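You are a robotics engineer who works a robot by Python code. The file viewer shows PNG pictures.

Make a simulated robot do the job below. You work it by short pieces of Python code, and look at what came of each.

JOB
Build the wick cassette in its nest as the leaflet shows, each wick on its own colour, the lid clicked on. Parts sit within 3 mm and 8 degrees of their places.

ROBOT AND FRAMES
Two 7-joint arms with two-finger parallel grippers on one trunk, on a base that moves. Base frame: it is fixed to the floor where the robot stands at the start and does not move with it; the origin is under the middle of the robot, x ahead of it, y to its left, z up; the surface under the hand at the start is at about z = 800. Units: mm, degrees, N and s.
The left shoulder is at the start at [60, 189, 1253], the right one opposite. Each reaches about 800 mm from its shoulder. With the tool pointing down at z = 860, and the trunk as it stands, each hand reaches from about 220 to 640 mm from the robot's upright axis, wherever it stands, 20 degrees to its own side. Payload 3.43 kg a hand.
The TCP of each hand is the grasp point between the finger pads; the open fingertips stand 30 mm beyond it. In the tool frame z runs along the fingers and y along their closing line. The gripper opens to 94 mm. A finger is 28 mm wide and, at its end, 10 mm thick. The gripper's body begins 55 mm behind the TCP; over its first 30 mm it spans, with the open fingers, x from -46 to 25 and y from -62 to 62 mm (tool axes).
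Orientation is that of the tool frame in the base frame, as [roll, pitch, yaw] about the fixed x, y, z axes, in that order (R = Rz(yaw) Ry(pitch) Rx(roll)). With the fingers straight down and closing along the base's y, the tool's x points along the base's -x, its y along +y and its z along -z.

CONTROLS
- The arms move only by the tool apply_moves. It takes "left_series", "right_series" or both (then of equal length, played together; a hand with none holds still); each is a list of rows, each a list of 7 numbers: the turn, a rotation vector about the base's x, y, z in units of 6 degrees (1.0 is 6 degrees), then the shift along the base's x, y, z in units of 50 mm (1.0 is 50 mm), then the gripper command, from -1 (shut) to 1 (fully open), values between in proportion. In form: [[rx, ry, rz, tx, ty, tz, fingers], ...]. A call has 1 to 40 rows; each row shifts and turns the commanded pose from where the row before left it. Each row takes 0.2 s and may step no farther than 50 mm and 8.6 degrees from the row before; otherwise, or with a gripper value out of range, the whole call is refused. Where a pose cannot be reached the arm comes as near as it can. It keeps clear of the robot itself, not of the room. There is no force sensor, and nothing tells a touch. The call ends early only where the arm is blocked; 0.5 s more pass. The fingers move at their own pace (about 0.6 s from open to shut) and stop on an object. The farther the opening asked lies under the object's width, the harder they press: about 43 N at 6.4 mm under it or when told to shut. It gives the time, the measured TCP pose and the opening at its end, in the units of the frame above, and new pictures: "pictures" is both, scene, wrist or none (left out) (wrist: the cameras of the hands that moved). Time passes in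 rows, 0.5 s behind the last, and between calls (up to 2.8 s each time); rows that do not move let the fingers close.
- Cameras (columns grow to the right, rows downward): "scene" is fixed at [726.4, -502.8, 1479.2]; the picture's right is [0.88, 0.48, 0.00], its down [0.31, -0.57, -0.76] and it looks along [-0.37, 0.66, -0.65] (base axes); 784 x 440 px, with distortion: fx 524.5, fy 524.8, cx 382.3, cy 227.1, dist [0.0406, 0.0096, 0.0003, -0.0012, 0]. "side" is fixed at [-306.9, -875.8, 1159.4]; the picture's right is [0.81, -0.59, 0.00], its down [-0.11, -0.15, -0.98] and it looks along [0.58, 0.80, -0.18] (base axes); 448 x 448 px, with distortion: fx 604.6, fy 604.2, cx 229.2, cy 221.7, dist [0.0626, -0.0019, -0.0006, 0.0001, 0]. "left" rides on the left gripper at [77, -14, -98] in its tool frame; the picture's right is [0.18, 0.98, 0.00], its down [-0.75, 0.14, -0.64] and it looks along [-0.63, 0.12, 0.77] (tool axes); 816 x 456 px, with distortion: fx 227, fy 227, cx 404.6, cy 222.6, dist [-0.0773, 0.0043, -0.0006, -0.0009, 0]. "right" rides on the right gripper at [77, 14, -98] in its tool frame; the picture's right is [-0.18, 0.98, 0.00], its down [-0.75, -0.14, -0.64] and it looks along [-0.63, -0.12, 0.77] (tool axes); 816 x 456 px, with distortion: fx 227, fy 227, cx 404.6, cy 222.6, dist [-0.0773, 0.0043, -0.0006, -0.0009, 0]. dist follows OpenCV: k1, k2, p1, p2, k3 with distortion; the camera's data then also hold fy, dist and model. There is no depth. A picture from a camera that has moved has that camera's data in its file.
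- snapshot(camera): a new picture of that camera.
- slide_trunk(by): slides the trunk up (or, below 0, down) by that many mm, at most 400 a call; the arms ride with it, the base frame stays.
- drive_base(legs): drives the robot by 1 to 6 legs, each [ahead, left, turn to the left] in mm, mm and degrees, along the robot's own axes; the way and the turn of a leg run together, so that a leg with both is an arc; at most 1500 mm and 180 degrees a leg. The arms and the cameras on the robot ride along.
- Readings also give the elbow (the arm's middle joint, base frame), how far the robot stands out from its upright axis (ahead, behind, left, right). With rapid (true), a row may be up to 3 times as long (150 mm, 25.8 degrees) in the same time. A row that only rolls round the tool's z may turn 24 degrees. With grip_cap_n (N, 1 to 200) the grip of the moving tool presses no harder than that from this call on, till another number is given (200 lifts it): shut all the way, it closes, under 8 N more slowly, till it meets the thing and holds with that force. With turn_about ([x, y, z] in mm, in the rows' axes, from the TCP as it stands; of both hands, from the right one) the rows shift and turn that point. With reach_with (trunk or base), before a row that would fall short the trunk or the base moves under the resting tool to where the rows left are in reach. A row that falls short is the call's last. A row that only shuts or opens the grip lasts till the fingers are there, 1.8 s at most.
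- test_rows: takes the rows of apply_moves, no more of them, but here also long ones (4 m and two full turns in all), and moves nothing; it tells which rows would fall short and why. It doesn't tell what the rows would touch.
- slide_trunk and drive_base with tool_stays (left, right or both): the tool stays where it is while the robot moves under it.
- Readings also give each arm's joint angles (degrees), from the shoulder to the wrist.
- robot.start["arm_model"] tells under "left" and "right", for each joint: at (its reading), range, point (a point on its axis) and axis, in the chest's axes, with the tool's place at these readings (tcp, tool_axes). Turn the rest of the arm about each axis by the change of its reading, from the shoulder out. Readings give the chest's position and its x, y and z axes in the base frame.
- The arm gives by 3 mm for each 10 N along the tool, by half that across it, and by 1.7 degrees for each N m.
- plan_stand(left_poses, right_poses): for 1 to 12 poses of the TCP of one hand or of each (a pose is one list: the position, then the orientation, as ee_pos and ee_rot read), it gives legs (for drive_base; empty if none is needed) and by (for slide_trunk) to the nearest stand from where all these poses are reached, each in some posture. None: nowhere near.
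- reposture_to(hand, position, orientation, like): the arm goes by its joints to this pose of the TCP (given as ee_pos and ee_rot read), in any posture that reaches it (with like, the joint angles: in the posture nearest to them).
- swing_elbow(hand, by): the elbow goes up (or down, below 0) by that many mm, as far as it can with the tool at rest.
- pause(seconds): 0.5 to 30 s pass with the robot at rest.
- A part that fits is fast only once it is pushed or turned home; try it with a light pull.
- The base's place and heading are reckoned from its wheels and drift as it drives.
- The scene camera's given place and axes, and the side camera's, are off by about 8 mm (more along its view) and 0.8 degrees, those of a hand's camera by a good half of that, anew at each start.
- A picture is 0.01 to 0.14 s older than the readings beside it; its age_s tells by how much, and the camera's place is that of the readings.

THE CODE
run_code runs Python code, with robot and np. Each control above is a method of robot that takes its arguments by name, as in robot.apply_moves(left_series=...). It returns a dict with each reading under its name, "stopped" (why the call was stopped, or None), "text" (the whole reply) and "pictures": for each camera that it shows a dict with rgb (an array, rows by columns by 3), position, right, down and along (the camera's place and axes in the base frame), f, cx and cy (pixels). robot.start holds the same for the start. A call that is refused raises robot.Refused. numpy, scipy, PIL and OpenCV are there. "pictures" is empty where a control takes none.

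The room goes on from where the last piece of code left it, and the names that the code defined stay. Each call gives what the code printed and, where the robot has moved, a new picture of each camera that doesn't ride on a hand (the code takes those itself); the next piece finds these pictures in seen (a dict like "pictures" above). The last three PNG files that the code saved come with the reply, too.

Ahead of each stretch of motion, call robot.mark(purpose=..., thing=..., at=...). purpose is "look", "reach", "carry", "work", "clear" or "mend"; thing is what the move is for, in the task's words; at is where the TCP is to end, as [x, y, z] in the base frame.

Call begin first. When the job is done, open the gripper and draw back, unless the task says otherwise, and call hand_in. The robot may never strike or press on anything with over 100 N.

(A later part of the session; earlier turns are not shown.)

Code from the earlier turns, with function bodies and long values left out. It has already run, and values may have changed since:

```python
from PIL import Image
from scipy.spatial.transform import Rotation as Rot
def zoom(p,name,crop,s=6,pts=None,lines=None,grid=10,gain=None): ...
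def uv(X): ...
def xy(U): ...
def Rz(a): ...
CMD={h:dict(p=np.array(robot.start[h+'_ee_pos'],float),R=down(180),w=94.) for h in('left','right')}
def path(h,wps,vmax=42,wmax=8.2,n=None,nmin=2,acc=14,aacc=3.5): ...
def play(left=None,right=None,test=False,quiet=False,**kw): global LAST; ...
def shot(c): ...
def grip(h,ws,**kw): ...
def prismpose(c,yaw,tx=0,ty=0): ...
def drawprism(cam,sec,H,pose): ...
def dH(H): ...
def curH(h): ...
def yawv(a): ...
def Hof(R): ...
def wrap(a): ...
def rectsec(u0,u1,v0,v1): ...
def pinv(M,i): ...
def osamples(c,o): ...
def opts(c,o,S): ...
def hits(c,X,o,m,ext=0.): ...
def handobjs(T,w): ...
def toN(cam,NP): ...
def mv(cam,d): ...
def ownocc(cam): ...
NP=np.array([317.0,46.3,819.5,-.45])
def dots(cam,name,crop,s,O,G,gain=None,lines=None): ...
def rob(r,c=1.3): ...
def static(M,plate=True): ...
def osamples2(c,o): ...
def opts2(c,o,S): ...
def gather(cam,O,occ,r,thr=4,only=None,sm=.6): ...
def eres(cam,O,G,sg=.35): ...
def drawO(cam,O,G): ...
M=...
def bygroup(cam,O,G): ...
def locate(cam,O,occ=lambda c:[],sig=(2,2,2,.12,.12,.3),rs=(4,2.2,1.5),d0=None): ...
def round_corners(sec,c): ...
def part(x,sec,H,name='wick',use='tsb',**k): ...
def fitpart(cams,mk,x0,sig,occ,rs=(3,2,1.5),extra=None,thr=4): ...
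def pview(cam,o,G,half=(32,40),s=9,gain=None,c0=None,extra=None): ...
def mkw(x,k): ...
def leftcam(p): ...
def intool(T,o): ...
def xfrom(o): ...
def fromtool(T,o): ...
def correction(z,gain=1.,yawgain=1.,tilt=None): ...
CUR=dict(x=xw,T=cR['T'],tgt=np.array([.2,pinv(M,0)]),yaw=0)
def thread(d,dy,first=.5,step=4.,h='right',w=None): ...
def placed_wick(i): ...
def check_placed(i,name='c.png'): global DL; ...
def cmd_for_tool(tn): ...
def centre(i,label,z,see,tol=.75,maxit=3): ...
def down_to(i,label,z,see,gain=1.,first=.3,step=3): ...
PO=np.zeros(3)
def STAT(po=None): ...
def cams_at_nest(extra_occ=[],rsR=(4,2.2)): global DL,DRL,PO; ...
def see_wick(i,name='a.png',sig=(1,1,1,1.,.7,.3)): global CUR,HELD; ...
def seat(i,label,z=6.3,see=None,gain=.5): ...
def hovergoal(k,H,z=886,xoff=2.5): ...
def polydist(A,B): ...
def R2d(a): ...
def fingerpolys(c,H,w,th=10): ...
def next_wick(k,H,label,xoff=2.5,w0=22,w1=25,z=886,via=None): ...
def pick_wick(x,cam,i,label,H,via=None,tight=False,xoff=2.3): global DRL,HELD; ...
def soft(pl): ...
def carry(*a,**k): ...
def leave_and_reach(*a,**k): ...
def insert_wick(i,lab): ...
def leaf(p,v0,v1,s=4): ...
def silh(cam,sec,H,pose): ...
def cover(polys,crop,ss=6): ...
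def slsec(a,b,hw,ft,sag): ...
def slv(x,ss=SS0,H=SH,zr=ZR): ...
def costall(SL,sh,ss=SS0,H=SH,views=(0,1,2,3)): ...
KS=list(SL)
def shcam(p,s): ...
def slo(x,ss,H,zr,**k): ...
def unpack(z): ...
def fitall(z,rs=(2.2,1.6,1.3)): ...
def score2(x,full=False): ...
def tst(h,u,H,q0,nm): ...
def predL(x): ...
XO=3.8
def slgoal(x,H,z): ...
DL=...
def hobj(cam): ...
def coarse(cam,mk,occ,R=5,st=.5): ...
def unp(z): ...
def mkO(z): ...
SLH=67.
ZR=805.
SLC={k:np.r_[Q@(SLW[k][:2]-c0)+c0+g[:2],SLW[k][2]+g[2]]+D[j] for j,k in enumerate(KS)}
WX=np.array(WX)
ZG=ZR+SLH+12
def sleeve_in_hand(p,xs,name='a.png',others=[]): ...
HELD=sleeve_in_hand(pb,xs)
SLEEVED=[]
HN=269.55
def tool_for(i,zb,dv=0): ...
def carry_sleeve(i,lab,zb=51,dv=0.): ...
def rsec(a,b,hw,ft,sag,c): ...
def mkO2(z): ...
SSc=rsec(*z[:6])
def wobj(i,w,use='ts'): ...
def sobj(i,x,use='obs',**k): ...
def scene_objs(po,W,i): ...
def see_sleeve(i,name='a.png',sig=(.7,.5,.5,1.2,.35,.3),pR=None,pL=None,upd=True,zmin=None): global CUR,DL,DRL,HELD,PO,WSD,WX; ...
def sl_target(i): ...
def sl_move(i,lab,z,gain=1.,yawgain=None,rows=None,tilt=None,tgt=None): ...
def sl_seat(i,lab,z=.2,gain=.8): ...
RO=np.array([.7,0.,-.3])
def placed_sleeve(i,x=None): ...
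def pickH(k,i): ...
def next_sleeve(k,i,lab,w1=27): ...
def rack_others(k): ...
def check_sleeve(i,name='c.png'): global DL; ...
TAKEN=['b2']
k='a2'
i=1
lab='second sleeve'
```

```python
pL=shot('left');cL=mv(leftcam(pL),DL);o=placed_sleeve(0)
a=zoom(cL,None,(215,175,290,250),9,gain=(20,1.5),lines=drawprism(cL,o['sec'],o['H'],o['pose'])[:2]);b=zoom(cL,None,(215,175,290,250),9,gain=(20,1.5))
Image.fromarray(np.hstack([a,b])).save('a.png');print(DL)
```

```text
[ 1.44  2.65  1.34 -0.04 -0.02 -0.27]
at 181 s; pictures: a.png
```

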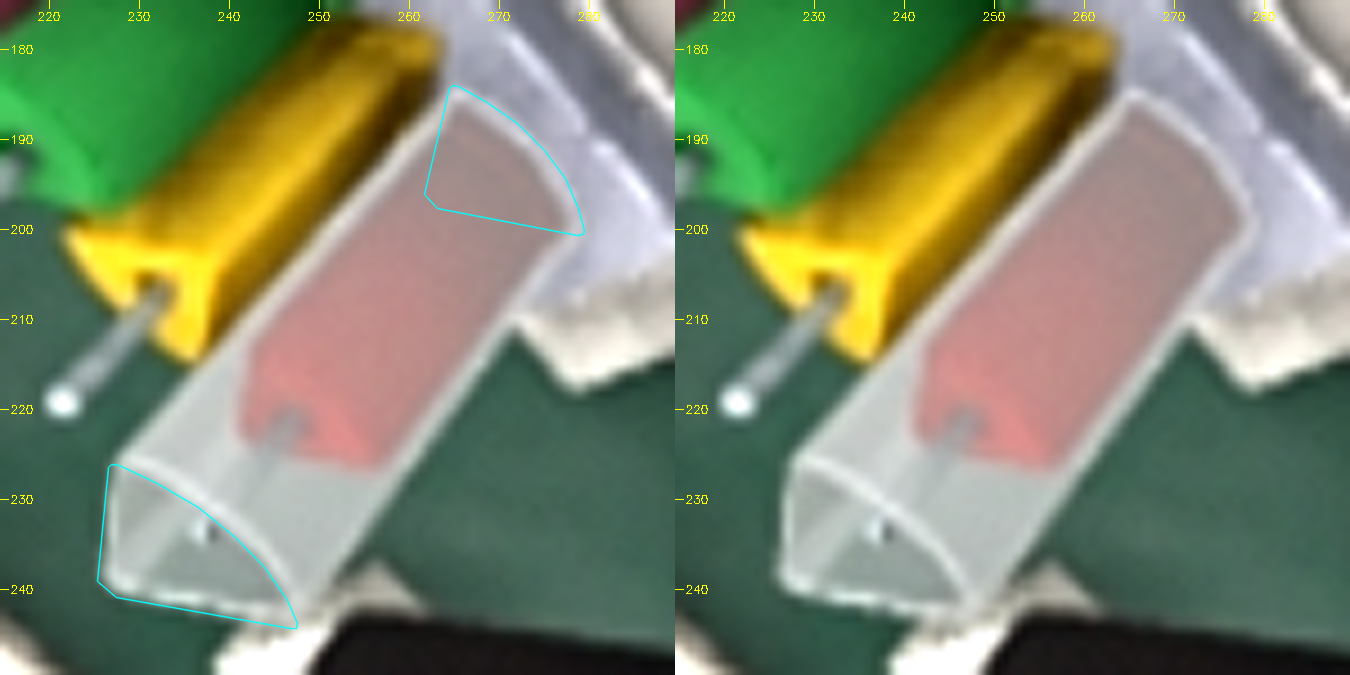

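```python
def check_sleeve(i,name='c.png'):
    global DL
    pL=shot('left');O=scene_objs(PO,WX,i+1)
    cL,DL,GL,sdL=locate(leftcam(pL),O,occ=lambda c:SLEEVED,d0=DL,rs=(2.2,1.6),sig=(.6,.6,.6,.06,.06,.06))
    x0=np.r_[.25*(1-2*(i%2)),pinv(M,i),-.6,(i%2)*180,0,0];oc=[o for o in O if o['n'][:4]=='wick']+[o for o in SLEEVED if o['n']!='ps%d'%i]
    x,sd,GS=fitpart([cL],lambda x,k:sobj(i,x,'os',on=i),x0,[.4,.5,2,2,.4,.4],[oc],rs=(2.2,1.6,1.4))
    print('sleeve',i,'stands at',(x-x0).round(2),'sd',sd.round(2));o=sobj(i,x);zoom(cL,name,(85,50,305,260),5,gain=(0,1.15),lines=drawprism(cL,SSc,SLH,o['pose'])[:1],grid=20);return x
def grip_sleeve(k,lab):
    global HELD
    robot.mark(purpose='reach',thing=lab,at=CMD['right']['p'].tolist());r=grip('right',[0],grip_cap_n=12,quiet=True);print('width',r['right_gripper_width'])
    if not 16.8<r['right_gripper_width']<18.8: return False
    HELD=sleeve_in_hand(shot('right'),SLC[k]+[.5,-1.6,0],name='b.png',others=rack_others(k));TAKEN.append(k);return True
xs0=check_sleeve(0)
TC=np.array([-.35+.00785*57,1.7,1.0])
if grip_sleeve(k,lab) and carry_sleeve(i,lab,zb=50,dv=-2.5): x=see_sleeve(i)
```

```text
sleeve 0 stands at [ 0.06 -0.1   0.16  0.49 -0.23 -0.01] sd [0.37 0.2  0.38 0.7  0.19 0.37]
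width 17.8
sleeve [-0.1  -0.14 -0.04 -0.48  0.1   0.72] sd [0.16 0.2  0.45 0.93 0.27 0.2 ] n 62 
 in tool: top [-3.99 -0.94 11.96] bottom [-4.23 -0.72 78.96] yaw 90.59 tool-cmd [ 0.64 -2.09  0.21]
17 rows: every row is in reach
t 185.8 stopped None
  left uv [162.5 112.3 921.7] -cmd [0.5 0.3 0.7] rot-cmd [-0.28  0.1  -0.1 ] w 46.0 q [-27.4, 23.1, 56.0, 110.5, -1.4, -9.5, 68.3]
  right uv [315.5  78.7 947.6] -cmd [-0.7 -1.3  0.1] rot-cmd [-0.04  0.19  0.31] w 17.7 q [-31.6, 51.0, 9.6, 104.1, 0.4, 15.4, -41.7]
 R [ 0.77  3.58 -0.12 -0.01  0.09 -0.3 ] {'base': (39, 0.58), 'plate': (72, 0.14), 'pin': (8, 0.36), 'wick': (224, 0.24), 'sleeve': (51, 0.09)}
 L [ 1.41  3.28  1.24 -0.03 -0.01 -0.24] {'base': (51, 0.71), 'plate': (81, 0.09), 'seat': (46, 0.12), 'pin': (25, 0.12), 'wick': (321, 0.18), 'sleeve': (58, 0.08)} PO [ 0.3   0.11 -0.13]
 sleeve off [ 0.3  -1.71] z 48.65 yaw -0.00 (wick -0.4) tilt [0.23 0.53] | change in hand [-0.07  0.25 -0.22  0.23  0.02  0.06] sd [0.13 0.14 0.26 0.7  0.2  0.17] 
  wick-seat [ 0.12 -0.51] tool-cmd [ 0.59  2.23 -0.13]
at 186 s; pictures: scene, side, c.png, b.png, a.png
```

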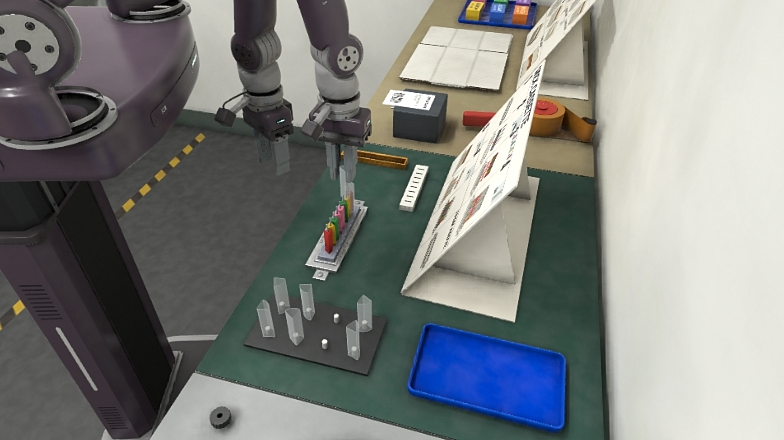

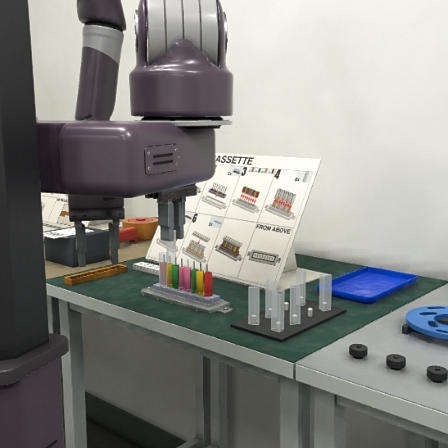

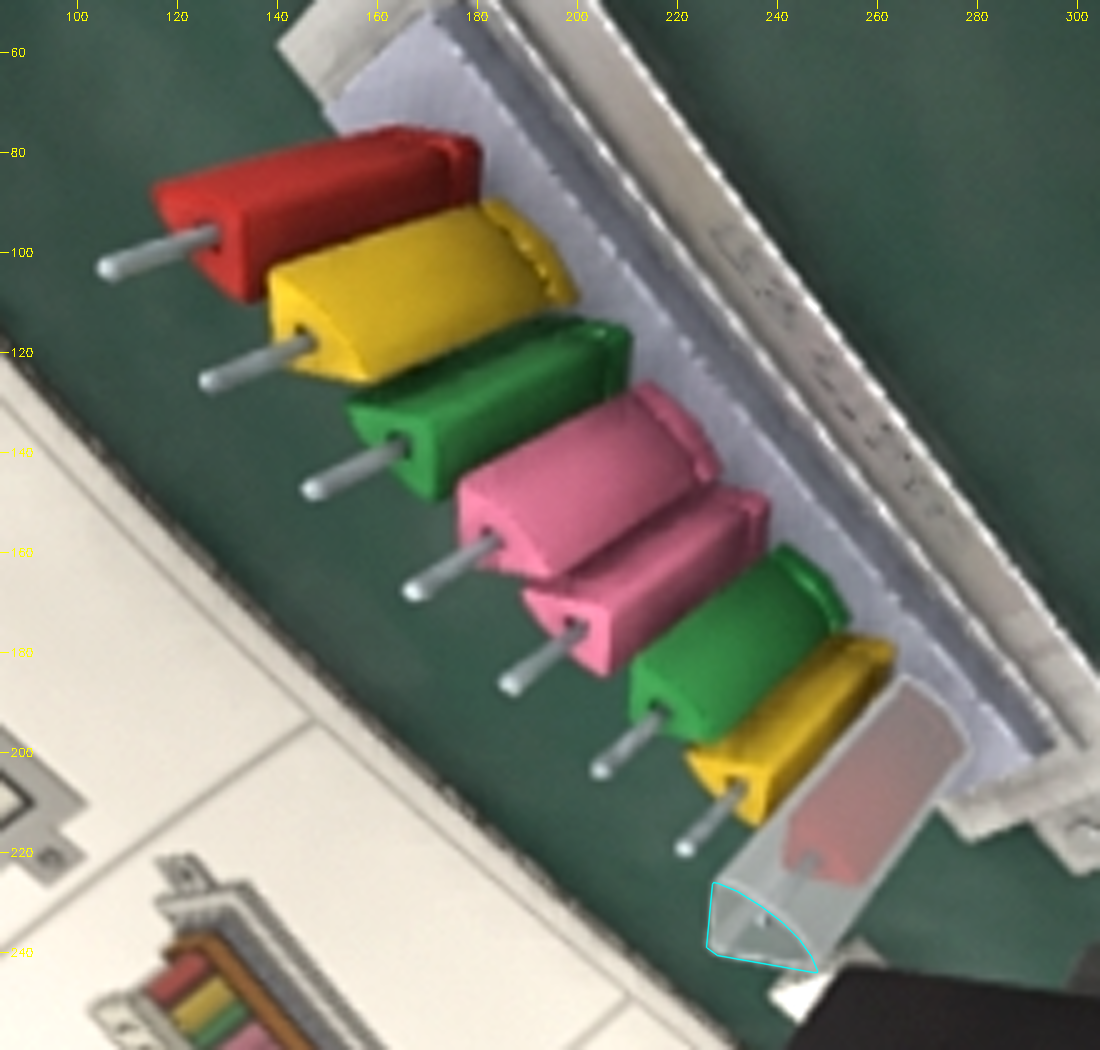

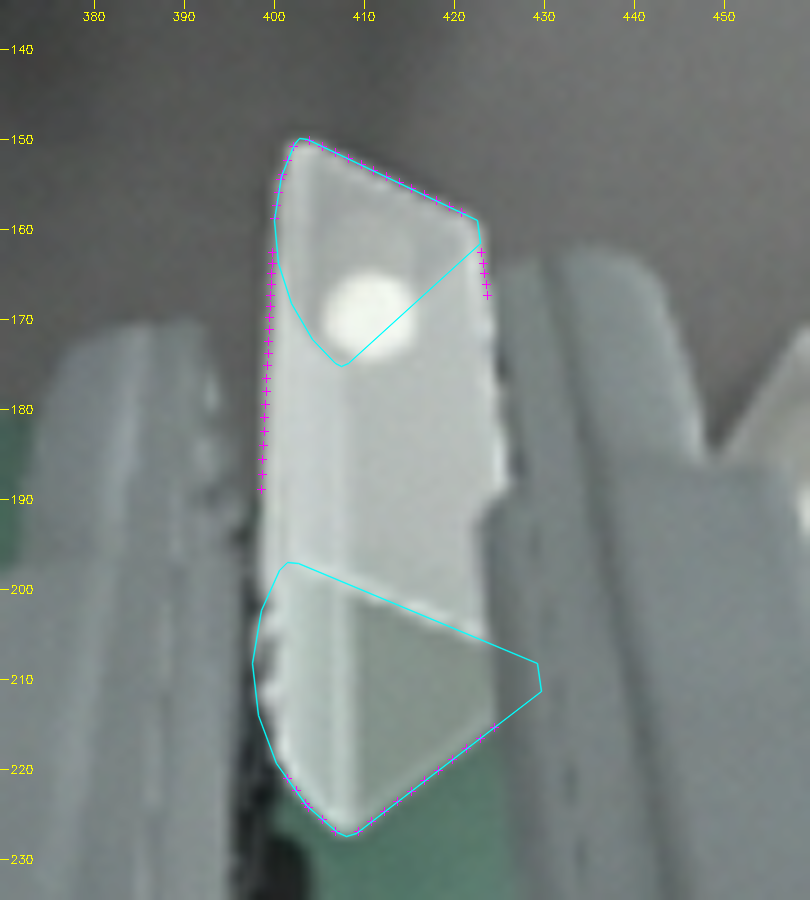

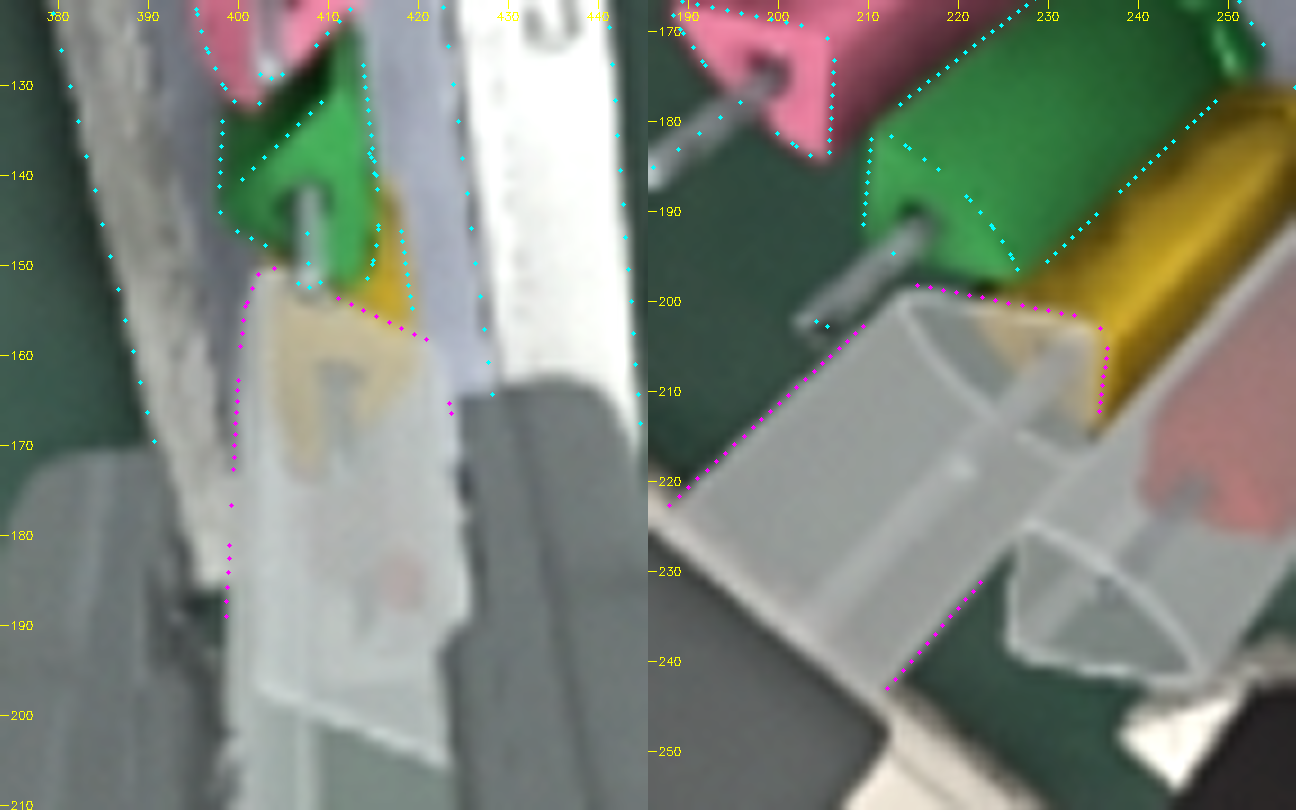

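```python
def sl_insert(i,lab,tol=.7):
    for it in range(3):
        CUR['tgt'],CUR['yaw']=sl_target(i);e=CUR['x'][:2]-CUR['tgt']
        if np.linalg.norm(e)<tol and abs(wrap(CUR['x'][3]-CUR['yaw']))<1.6: break
        sl_move(i,lab,48,gain=.92,rows=[(1,1)] if CUR['x'][2]<50 else None);see_sleeve(i)
    else: print('not centred');return False
    sl_move(i,lab,39,gain=.8,yawgain=0,rows=[(1,.06),(1,.25),(1,.5),(1,.8),(1,1)]);x=see_sleeve(i,sig=(.7,.5,2.5,1.2,.35,.6))
    if x[2]>40.8 or np.abs(CUR['e'][:3]).max()>1.: print('caught?');return False
    sl_seat(i,lab);x=see_sleeve(i,sig=(.7,.5,2.5,1.2,.35,.6));return x[2]<1.3
ok=sl_insert(i,lab);print(ok)
```

```text
move [-0.27  1.57 -0.65] yaw -0.0
 R [ 0.04  1.98  0.17 -0.02  0.07 -0.25] {'base': (43, 0.65), 'plate': (71, 0.09), 'pin': (6, 0.44), 'wick': (225, 0.22), 'sleeve': (55, 0.11)}
 L [ 1.33  3.31  1.3  -0.04 -0.02 -0.25] {'base': (50, 0.76), 'plate': (81, 0.12), 'seat': (45, 0.13), 'pin': (26, 0.1), 'wick': (324, 0.18), 'sleeve': (53, 0.06)} PO [ 0.3   0.12 -0.13]
 sleeve off [-0.29 -0.61] z 48.62 yaw 0.49 (wick -0.4) tilt [0.09 0.56] | change in hand [ 0.02 -0.12 -0.01  0.45 -0.11  0.04] sd [0.13 0.13 0.26 0.7  0.21 0.17] 
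  wick-seat [ 0.09 -0.51] tool-cmd [0.2  1.93 0.51]
move [ 0.24  0.48 -9.62] yaw -0.0
 R [ 0.72  2.82  0.27 -0.    0.1  -0.26] {'base': (39, 0.7), 'plate': (72, 0.12), 'pin': (8, 0.3), 'wick': (222, 0.21), 'sleeve': (53, 0.22)}
 L [ 1.05  3.09  1.29 -0.02 -0.02 -0.24] {'base': (50, 0.75), 'plate': (81, 0.13), 'seat': (47, 0.12), 'pin': (26, 0.16), 'wick': (317, 0.17), 'sleeve': (31, 0.07)} PO [ 0.31  0.06 -0.12]
 sleeve off [0.47 0.17] z 45.09 yaw 1.05 (wick -0.4) tilt [0.33 0.99] | change in hand [-0.19  0.2   1.82  0.57  0.04  0.29] sd [0.15 0.14 0.33 0.8  0.24 0.21] 
  wick-seat [ 0.13 -0.51] tool-cmd [1.15 1.75 4.76]
caught?
False
at 189 s; pictures: scene, side, a.png
```

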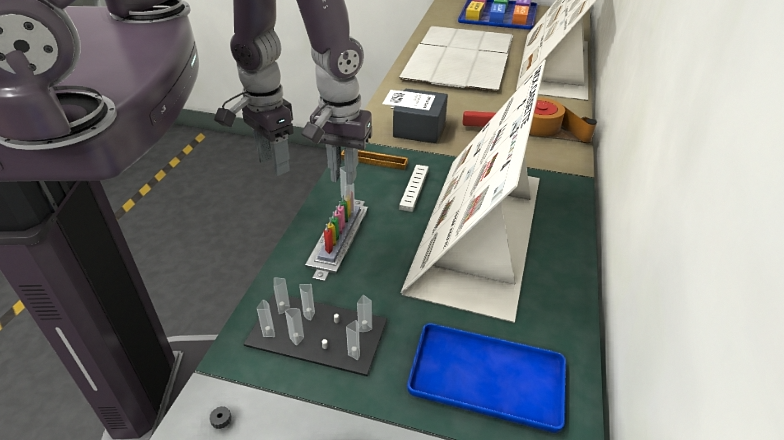

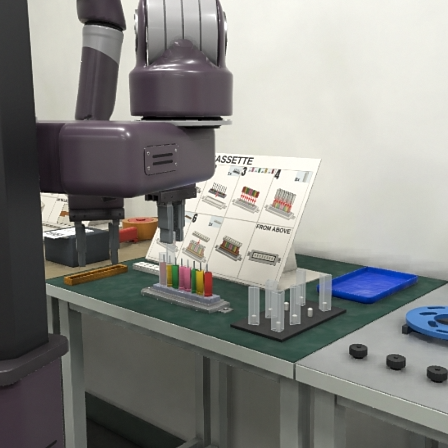

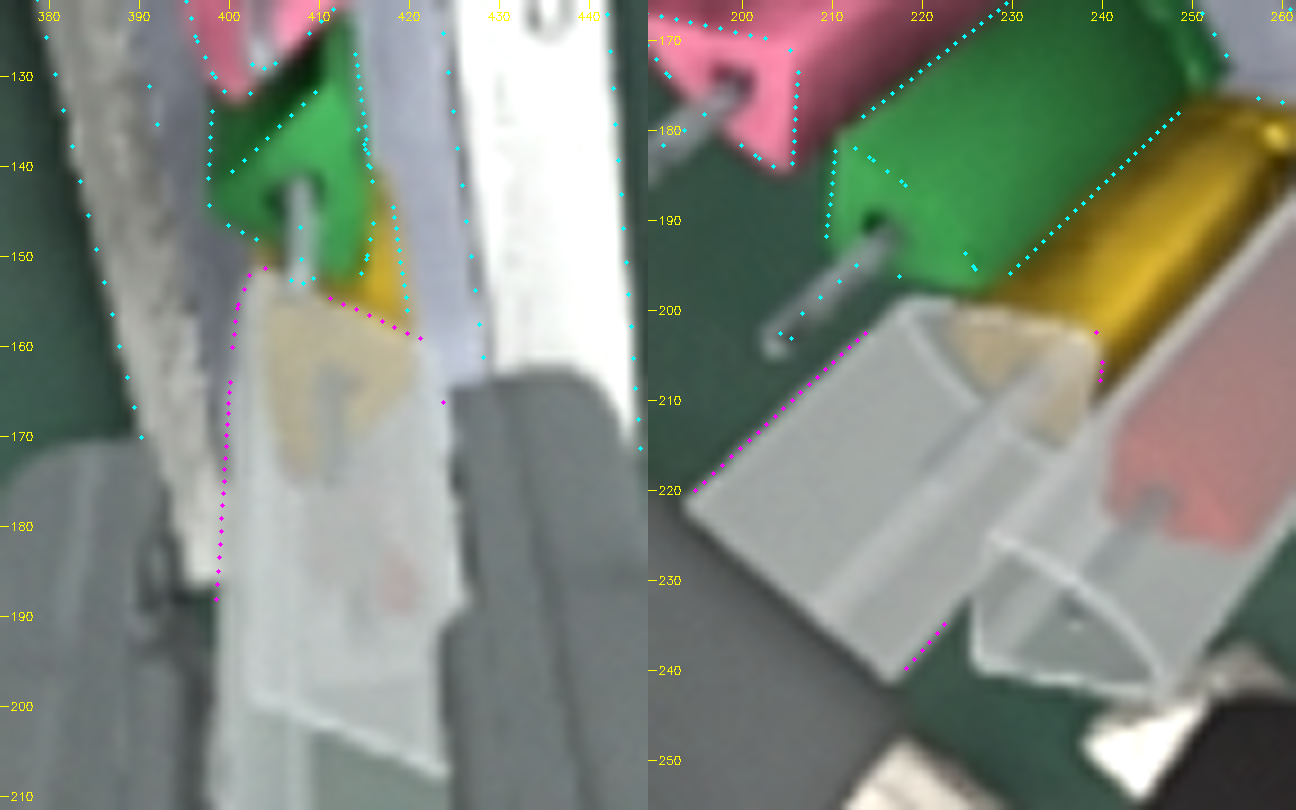

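```python
DEL=.5
def sl_target(i):
    s=1-2*(i%2);w=WX[i];return np.array([w[0]+DEL*s,w[1]]),(i%2)*180+wrap(w[3]-(i%2)*180)*.8
print(CUR['T'][0],np.degrees(CUR['T'][1][:2,2]),Hof(CUR['T'][1]))
# unloaded, the tool stands at cmd+(0.3,1.95,0.4)
tc=CUR['tc'];d_un=np.array([.35,1.95,.4])-tc
CUR['x'][:3]+=d_un;CUR['T']=(CUR['T'][0]+d_un,CUR['T'][1]);CUR['x'][5]=.6;print(CUR['x'])
CUR['tgt'],CUR['yaw']=sl_target(i);d,dy=correction(47.5,yawgain=1,tilt=(0,-.45));c=CMD['right'];print(d,dy)
R=Rot.from_rotvec(np.radians(xy([0,-.45,0]))).as_matrix()@Rz(dy)@c['R']
pr=[(c['p']+[0,0,d[2]*.75],c['R'],0),(c['p']+xy(d),R,0)]
robot.mark(purpose='mend',thing=lab,at=pr[-1][0].tolist());play(right=pr,quiet=True);x=see_sleeve(i,sig=(.7,.5,1,1.2,.35,.6))
```

```text
[  0.25  37.52 122.45] [-0.39  0.17] 257.5814887139255
[ -0.64  42.51  40.73 181.05   0.33   0.6 ]
[-0.65 -0.37  6.77] -1.3732608746429662
 R [ 0.19  2.1  -0.34 -0.01  0.04 -0.25] {'base': (40, 0.42), 'plate': (73, 0.09), 'pin': (8, 0.24), 'wick': (225, 0.21), 'sleeve': (48, 0.1)}
 L [ 1.02  3.23  1.62 -0.04 -0.02 -0.23] {'base': (51, 0.76), 'plate': (81, 0.12), 'seat': (45, 0.17), 'pin': (26, 0.09), 'wick': (322, 0.19), 'sleeve': (49, 0.07)} PO [ 0.21  0.05 -0.1 ]
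 sleeve off [-0.32 -0.34] z 48.32 yaw -0.17 (wick -0.4) tilt [0.57 0.71] | change in hand [-0.23  0.04  0.15  0.3   0.15  0.17] sd [0.14 0.14 0.29 0.75 0.22 0.19] 
  wick-seat [ 0.18 -0.51] tool-cmd [0.31 1.46 1.07]
at 189 s; pictures: scene, side, a.png
```

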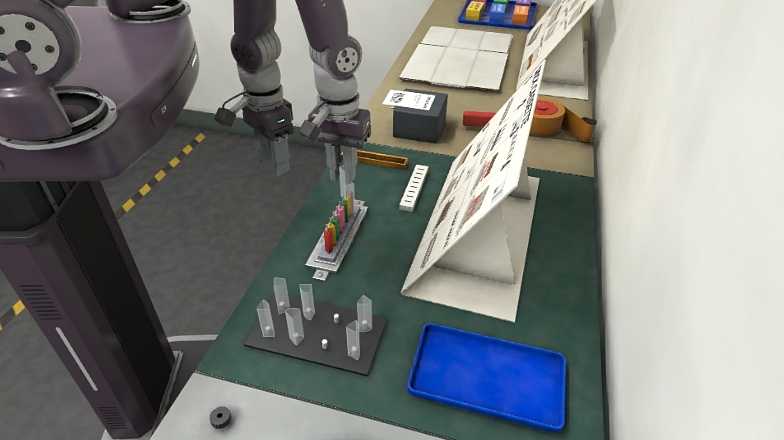

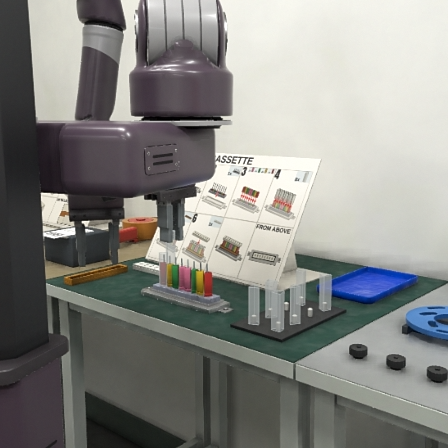

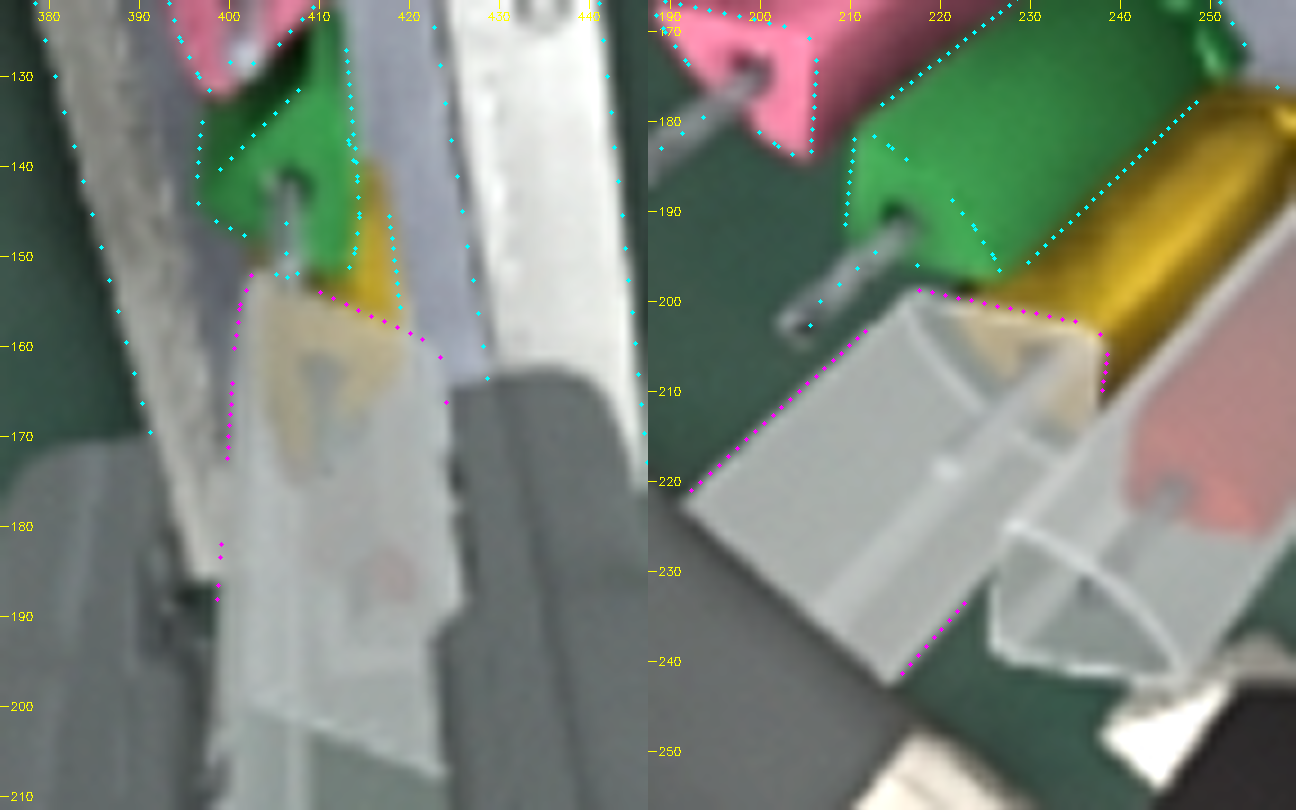

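```python
sl_move(i,lab,42,gain=.45,yawgain=0,rows=[(1,.1),(1,.4),(1,.7),(1,1)]);x=see_sleeve(i,sig=(.7,.5,1.5,1.2,.35,.6))
```

```text
move [ 0.15  0.15 -6.32] yaw -0.0
 R [-0.85  2.68  0.73 -0.01 -0.01 -0.17] {'base': (37, 0.35), 'plate': (73, 0.11), 'pin': (9, 0.65), 'wick': (218, 0.21), 'sleeve': (46, 0.09)}
 L [ 0.77  3.35  1.31 -0.07 -0.05 -0.16] {'base': (49, 0.69), 'plate': (81, 0.18), 'seat': (47, 0.15), 'pin': (28, 0.09), 'wick': (314, 0.2), 'sleeve': (35, 0.09)} PO [-0.16  0.03 -0.05]
 sleeve off [ 0.05 -0.44] z 41.54 yaw 0.20 (wick -0.4) tilt [0.58 0.68] | change in hand [-0.03 -0.01  0.07  0.23  0.06  0.02] sd [0.14 0.14 0.31 0.84 0.24 0.2 ] 
  wick-seat [ 0.25 -0.52] tool-cmd [0.59 1.29 0.54]
at 190 s; pictures: scene, side, a.png
```

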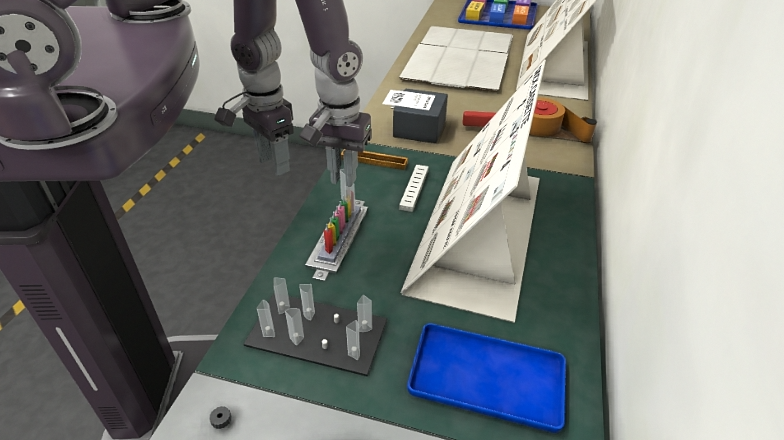

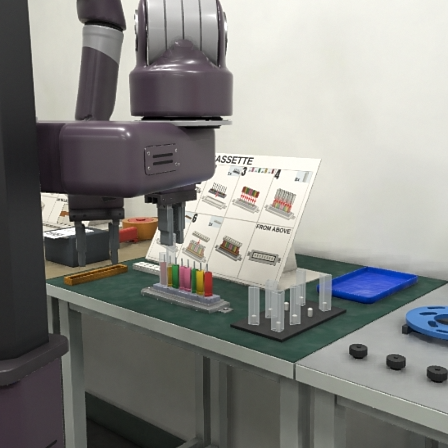

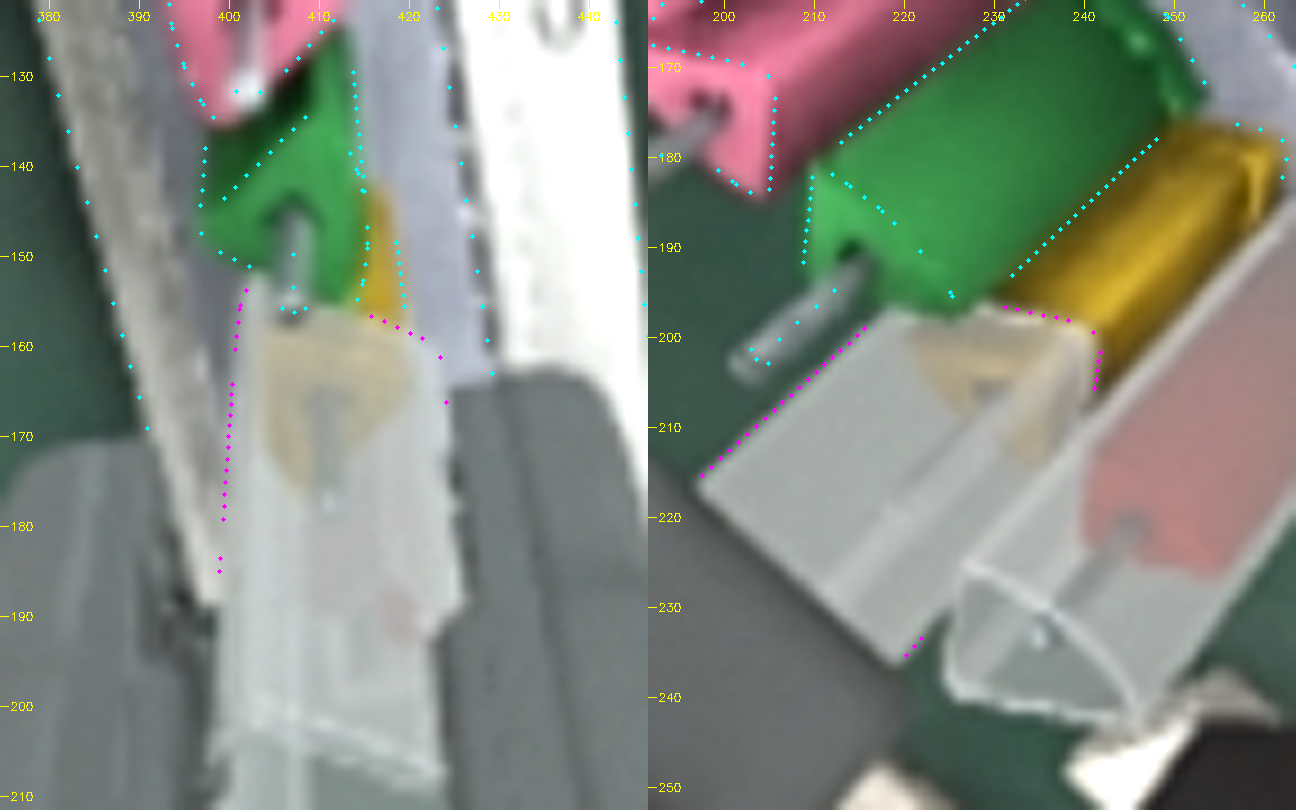

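```python
DEL=.6
def sl_target(i):
    s=1-2*(i%2);w=WX[i];return np.array([w[0]+DEL*s,pinv(M,i)+(w[1]-pinv(M,i))*.6]),(i%2)*180+wrap(w[3]-(i%2)*180)*.8
def sl_seat(i,lab,z=.1,gain=.85):
    s=1-2*(i%2);CUR['tgt']=np.array([.42*s,pinv(M,i)-.1]);CUR['yaw']=(i%2)*180
    ey=wrap(CUR['x'][3]-CUR['yaw']);d,dy=correction(z,gain=gain,yawgain=.85 if abs(ey)>.8 else 0);c=CMD['right'];print('seat',d.round(2),round(dy,2));z0=CUR['x'][2]
    pr=[]
    for a,zz in((.25,z0-5),(.6,z0*.55+3),(.9,14.5),(1,9.3),(1,6.5),(1,4),(1,1.6),(1,z)):
        pr.append((c['p']+xy([d[0]*a,d[1]*a,zz-z0]),Rz(dy*a)@c['R'],0))
    robot.mark(purpose='carry',thing=lab,at=pr[-1][0].tolist());play(right=pr,quiet=True)
sl_seat(i,lab);x=see_sleeve(i,sig=(.7,.5,2.5,1.2,.35,.6))
```

```text
seat [ -0.02   0.72 -41.44] -0.0
 R [ 0.74  2.61  0.22 -0.01  0.03 -0.18] {'base': (27, 0.16), 'plate': (61, 0.1), 'pin': (4, 0.24), 'seat': (1, 0.08), 'wick': (202, 0.26), 'sleeve': (26, 0.12)}
 L [ 0.83  3.47  1.34 -0.09 -0.01 -0.22] {'base': (51, 0.64), 'plate': (81, 0.1), 'seat': (42, 0.15), 'pin': (19, 0.09), 'wick': (284, 0.17), 'sleeve': (14, 0.15)} PO [-0.2   0.04 -0.03]
 sleeve off [-0.12 -0.05] z 1.03 yaw 0.77 (wick -0.4) tilt [0.66 0.62] | change in hand [ 0.19 -0.12  0.36  0.53  0.01 -0.09] sd [0.23 0.24 0.42 0.96 0.28 0.28] 
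  wick-seat [ 0.25 -0.52] tool-cmd [0.19 1.18 1.11]
at 192 s; pictures: scene, side, a.png
```

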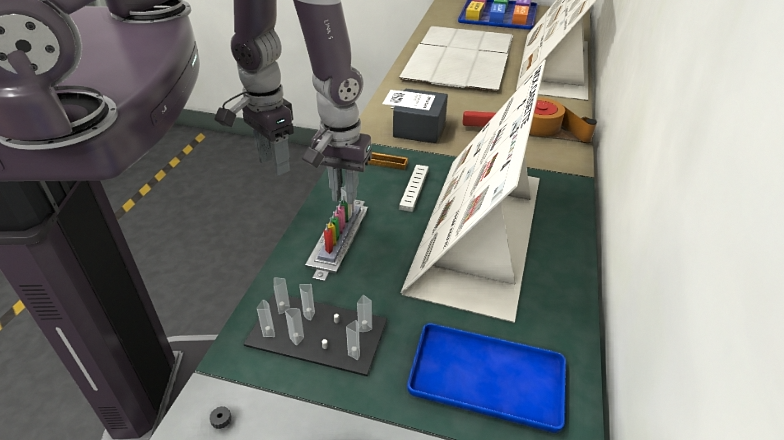

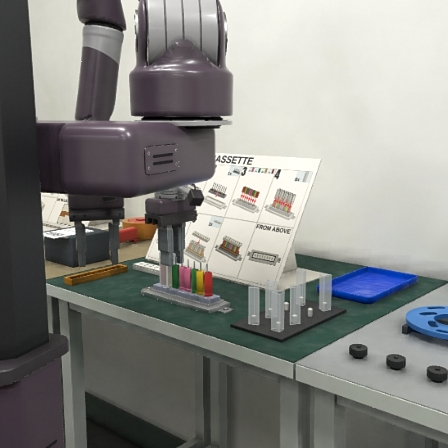

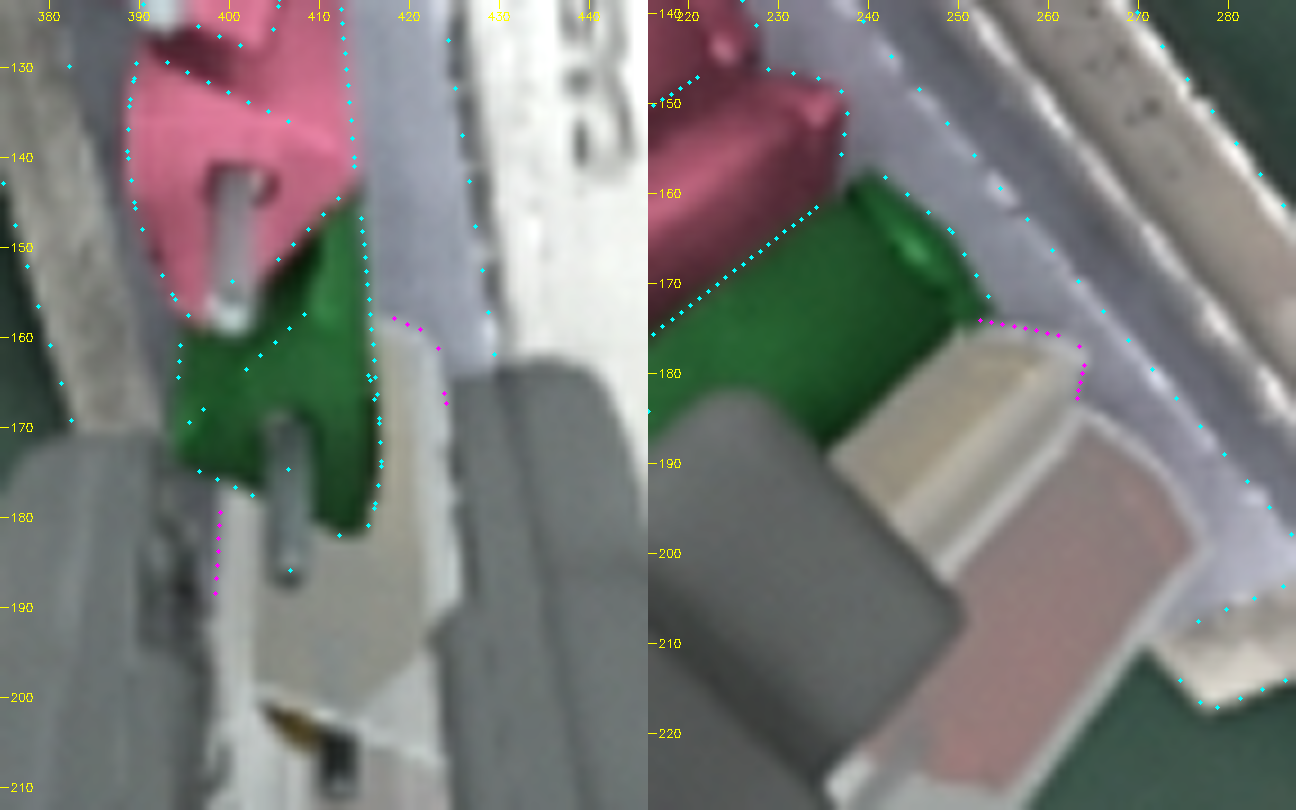

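```python
TILT=Rot.from_rotvec(np.radians(xy([0,-.35,0]))).as_matrix()
def Hnow(h='right'):
    x=uv(CMD[h]['R'][:,0]);return (np.degrees(np.arctan2(x[1],x[0]))-60)%360+60
def next_sleeve(k,i,lab,w1=27):
    xs=SLC[k];H=pickH(k,i);g=slgoal(xs,H,ZG)+RO;c=uv(CMD['right']['p']);H0=Hnow();dy=H-H0
    e=g+[0,0,26];L=np.linalg.norm(e[:2]-c[:2]);dr=(e-c)*[1,1,0]/L
    a=[(CMD['right']['p'].copy(),CMD['right']['R'],23)];w_=CMD['right']['w'];CMD['right']['w']=23
    wps=[(xy(c+[0,0,21]),None,23),(xy(c+dr*16+[0,0,36]),dH(H0+dy*.06),24),(xy(np.r_[(c+dr*L*.55)[:2],933]),dH(H0+dy*.62),w1),(xy(np.r_[(e-dr*18)[:2],e[2]+8]),dH(H0+dy*.96),w1),(xy(e),dH(H),w1)]
    b=path('right',wps,vmax=45,acc=11);R=b[-1][1];b+=[(xy(g+[0,0,26*(1-f)]),R,w1) for f in(.17,.48,.78,.95,1)]
    t=play(right=a+b,test=True)
    if 'every row' not in t: CMD['right']['w']=w_;return False
    robot.mark(purpose='clear',thing='sleeve on its wick',at=CMD['right']['p'].tolist());play(right=a,quiet=True)
    robot.mark(purpose='reach',thing=lab,at=b[-1][0].tolist());play(right=b);return True
def carry_sleeve(i,lab,zb=50,dv=-2.2):
    tn,dy=tool_for(i,zb,dv);goal=NP[:3]+tn-TC+[.00785*tn[1]-.48,0,0];c=uv(CMD['right']['p']);H=HN+dy;H0=Hnow();dh=H-H0
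    z0=goal[2]-zb;ze=74;a=c+[0,0,50];e=np.r_[goal[:2],z0+ze];L=np.linalg.norm(e[:2]-c[:2]);dr=(e-c)*[1,1,0]/L
    wps=[(xy(a),None,None),(xy(np.r_[(c+dr*14)[:2],c[2]+82]),dH(H0+dh*.08),None),(xy(np.r_[(c+dr*L*.5)[:2],z0+ze+12]),dH(H0+dh*.6),None),(xy(np.r_[(e-dr*20)[:2],z0+ze+6]),TILT@dH(H0+dh*.97),None),(xy(e),TILT@dH(H),None)]
    pr=path('right',wps,vmax=42,acc=10);R=pr[-1][1]
    pr+=[(xy(np.r_[goal[:2],z0+ze+(zb-ze)*f]),R,0) for f in(.15,.42,.72,.93,1)]
    t=play(right=pr,test=True)
    if 'every row' not in t: return False
    robot.mark(purpose='carry',thing=lab,at=pr[-1][0].tolist());play(right=pr);return True
print(Hnow(),curH('right'))
SLEEVED.append(placed_sleeve(1));k='a1';i=2;lab='third sleeve'
if next_sleeve(k,i,lab):
    hd=sleeve_in_hand(shot('right'),SLC[k]+[.5,-1.6,0],others=rack_others(k));xs1=check_sleeve(1)
```

```text
268.514380247212 268.51438024721205
18 rows: every row is in reach
t 197.3 stopped None
  left uv [161.6 111.7 922.1] -cmd [-0.4 -0.3  1.1] rot-cmd [-0.28  0.1  -0.1 ] w 46.0 q [-27.4, 22.7, 57.5, 109.1, -1.5, -9.2, 68.4]
  right uv [ 337.  -159.   884.8] -cmd [ 0.3 -3.2  1.1] rot-cmd [-0.1   0.26  0.07] w 26.9 q [6.3, 52.5, 23.1, 113.9, 0.0, -9.3, -132.3]
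sleeve [ 0.84  0.54 -0.35  1.44 -0.03 -0.14] sd [0.15 0.16 0.37 0.8  0.18 0.19] n 105 
 in tool: top [-4.75 -0.84 12.71] bottom [-4.33 -1.12 79.71] yaw -91.41 tool-cmd [ 0.32 -2.89  0.65]
sleeve 1 stands at [-0.01  0.05  0.14 -0.7  -0.02 -0.01] sd [0.39 0.31 0.39 1.41 0.32 0.39]
at 197 s; pictures: scene, side, a.png, c.png
```

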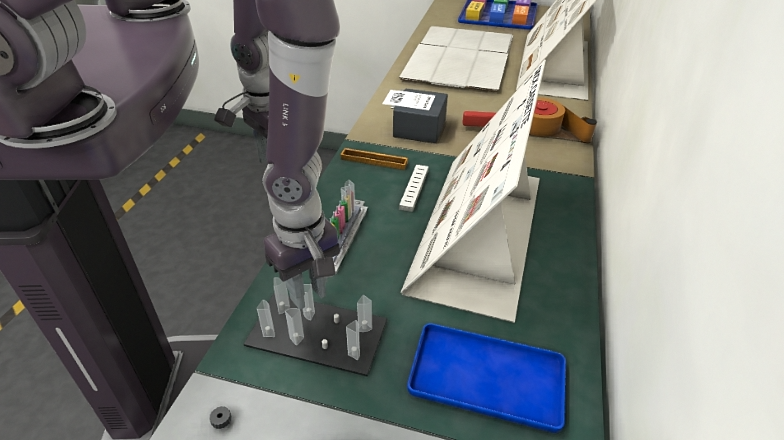

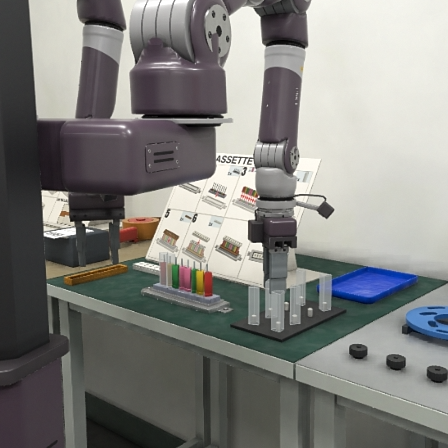

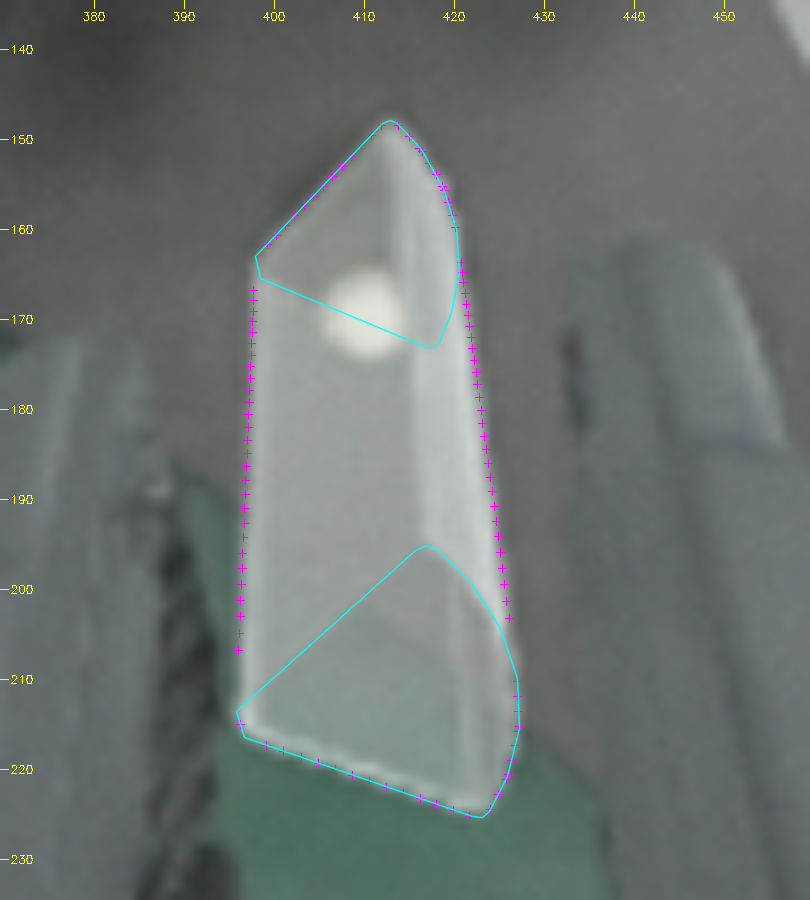

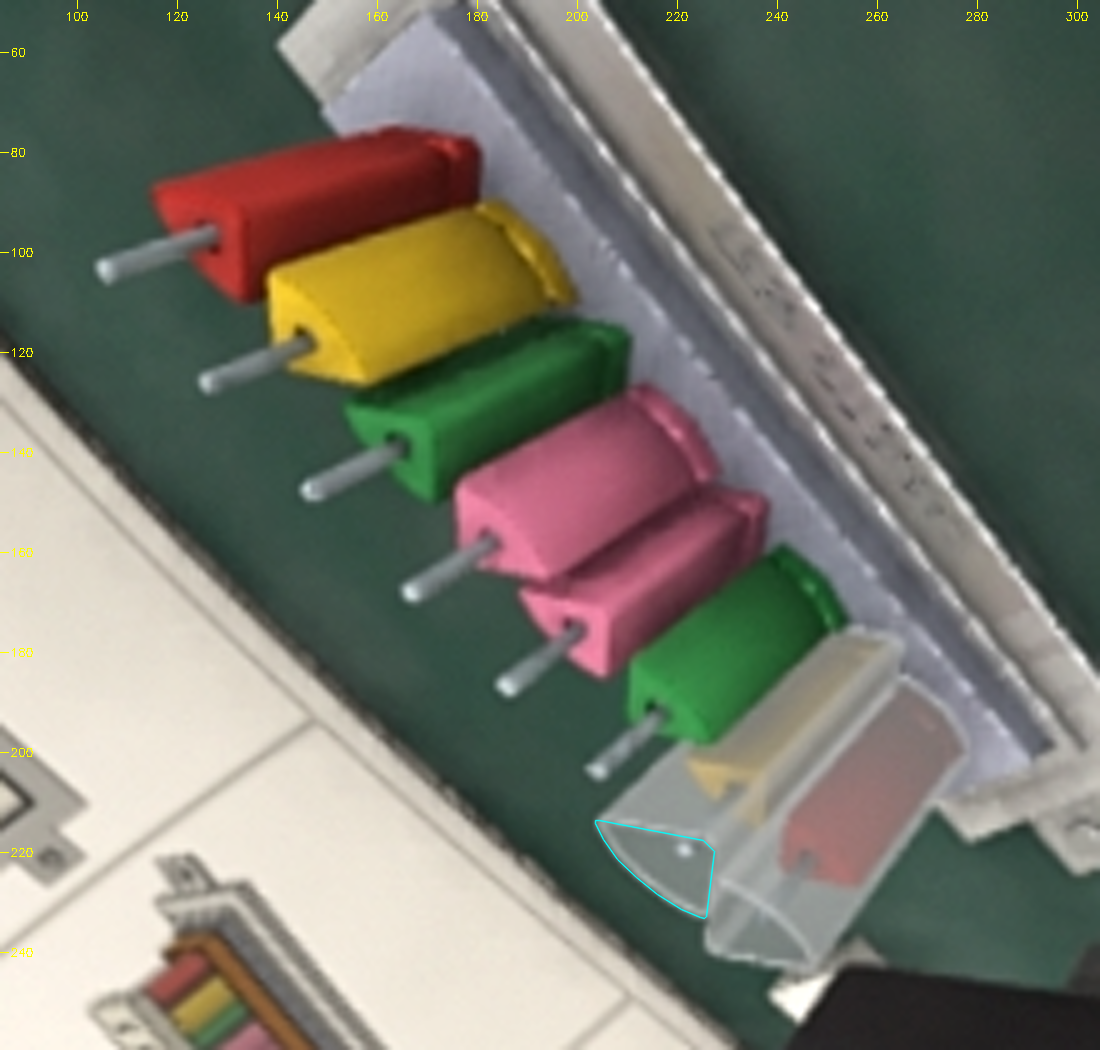

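```python
def grip_sleeve(k,lab,hd=None,i=0):
    global HELD
    c=CMD['right'];pr=[]
    if hd is not None:
        ey=hd['pose'][0][1]-(.78 if i%2==0 else -.78);ex=hd['pose'][0][0]+XO;ex=0 if -1.5<ex<.9 else ex
        if abs(ey)>.9 or ex: pr=[(c['p']+c['R']@[ex,ey*.9,0],c['R'],23)];print('shift',round(ex,1),round(ey,1))
    p=pr[0][0] if pr else c['p'].copy();pr+=[(p,c['R'],0)]
    robot.mark(purpose='reach',thing=lab,at=p.tolist());r=play(right=pr,grip_cap_n=12,quiet=True);print('width',r['right_gripper_width'])
    if not 16.8<r['right_gripper_width']<18.8: return False
    HELD=sleeve_in_hand(shot('right'),SLC[k]+[.7,-1.4,0],name='b.png',others=rack_others(k));TAKEN.append(k);return True
TC=np.array([.35+.00785*40,1.7,.5])
if grip_sleeve(k,lab,hd,i) and carry_sleeve(i,lab): x=see_sleeve(i)
```

```text
shift 0 -1.6
width 17.5
sleeve [-0.52  2.41  0.11  1.32  0.02 -0.1 ] sd [0.18 0.18 0.47 0.92 0.25 0.3 ] n 60 
 in tool: top [-4.91  1.16 12.98] bottom [-4.31  0.68 79.98] yaw -91.37 tool-cmd [-0.27 -0.57  1.35]
18 rows: every row is in reach
t 202.2 stopped None
  left uv [162.7 111.2 922.2] -cmd [ 0.7 -0.8  1.2] rot-cmd [-0.28  0.1  -0.1 ] w 46.0 q [-27.4, 21.0, 56.9, 110.6, -1.6, -8.4, 68.5]
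  right uv [316.8  62.4 947.8] -cmd [-0.2 -1.  -1.2] rot-cmd [0.1  0.47 0.04] w 17.5 q [-29.8, 46.8, 13.8, 105.3, 0.6, 14.0, -39.8]
 R [ 0.39  2.56  1.4  -0.    0.08 -0.1 ] {'base': (43, 0.25), 'plate': (77, 0.1), 'pin': (10, 0.48), 'wick': (193, 0.24), 'sleeve': (56, 0.13)}
 L [ 0.78  3.31  1.49 -0.06 -0.03 -0.19] {'base': (49, 0.77), 'plate': (81, 0.13), 'seat': (42, 0.12), 'pin': (19, 0.09), 'wick': (287, 0.18), 'sleeve': (79, 0.08)} PO [-0.18  0.06 -0.02]
 sleeve off [-1.08 -2.05] z 50.39 yaw -2.35 (wick -2.6) tilt [-0.2  -0.22] | change in hand [-0.13 -0.12  0.42 -0.36  0.14  0.04] sd [0.12 0.14 0.26 0.64 0.19 0.19] 
  wick-seat [-0.23 -0.5 ] tool-cmd [0.22 1.65 0.45]
at 202 s; pictures: scene, side, b.png, a.png
```

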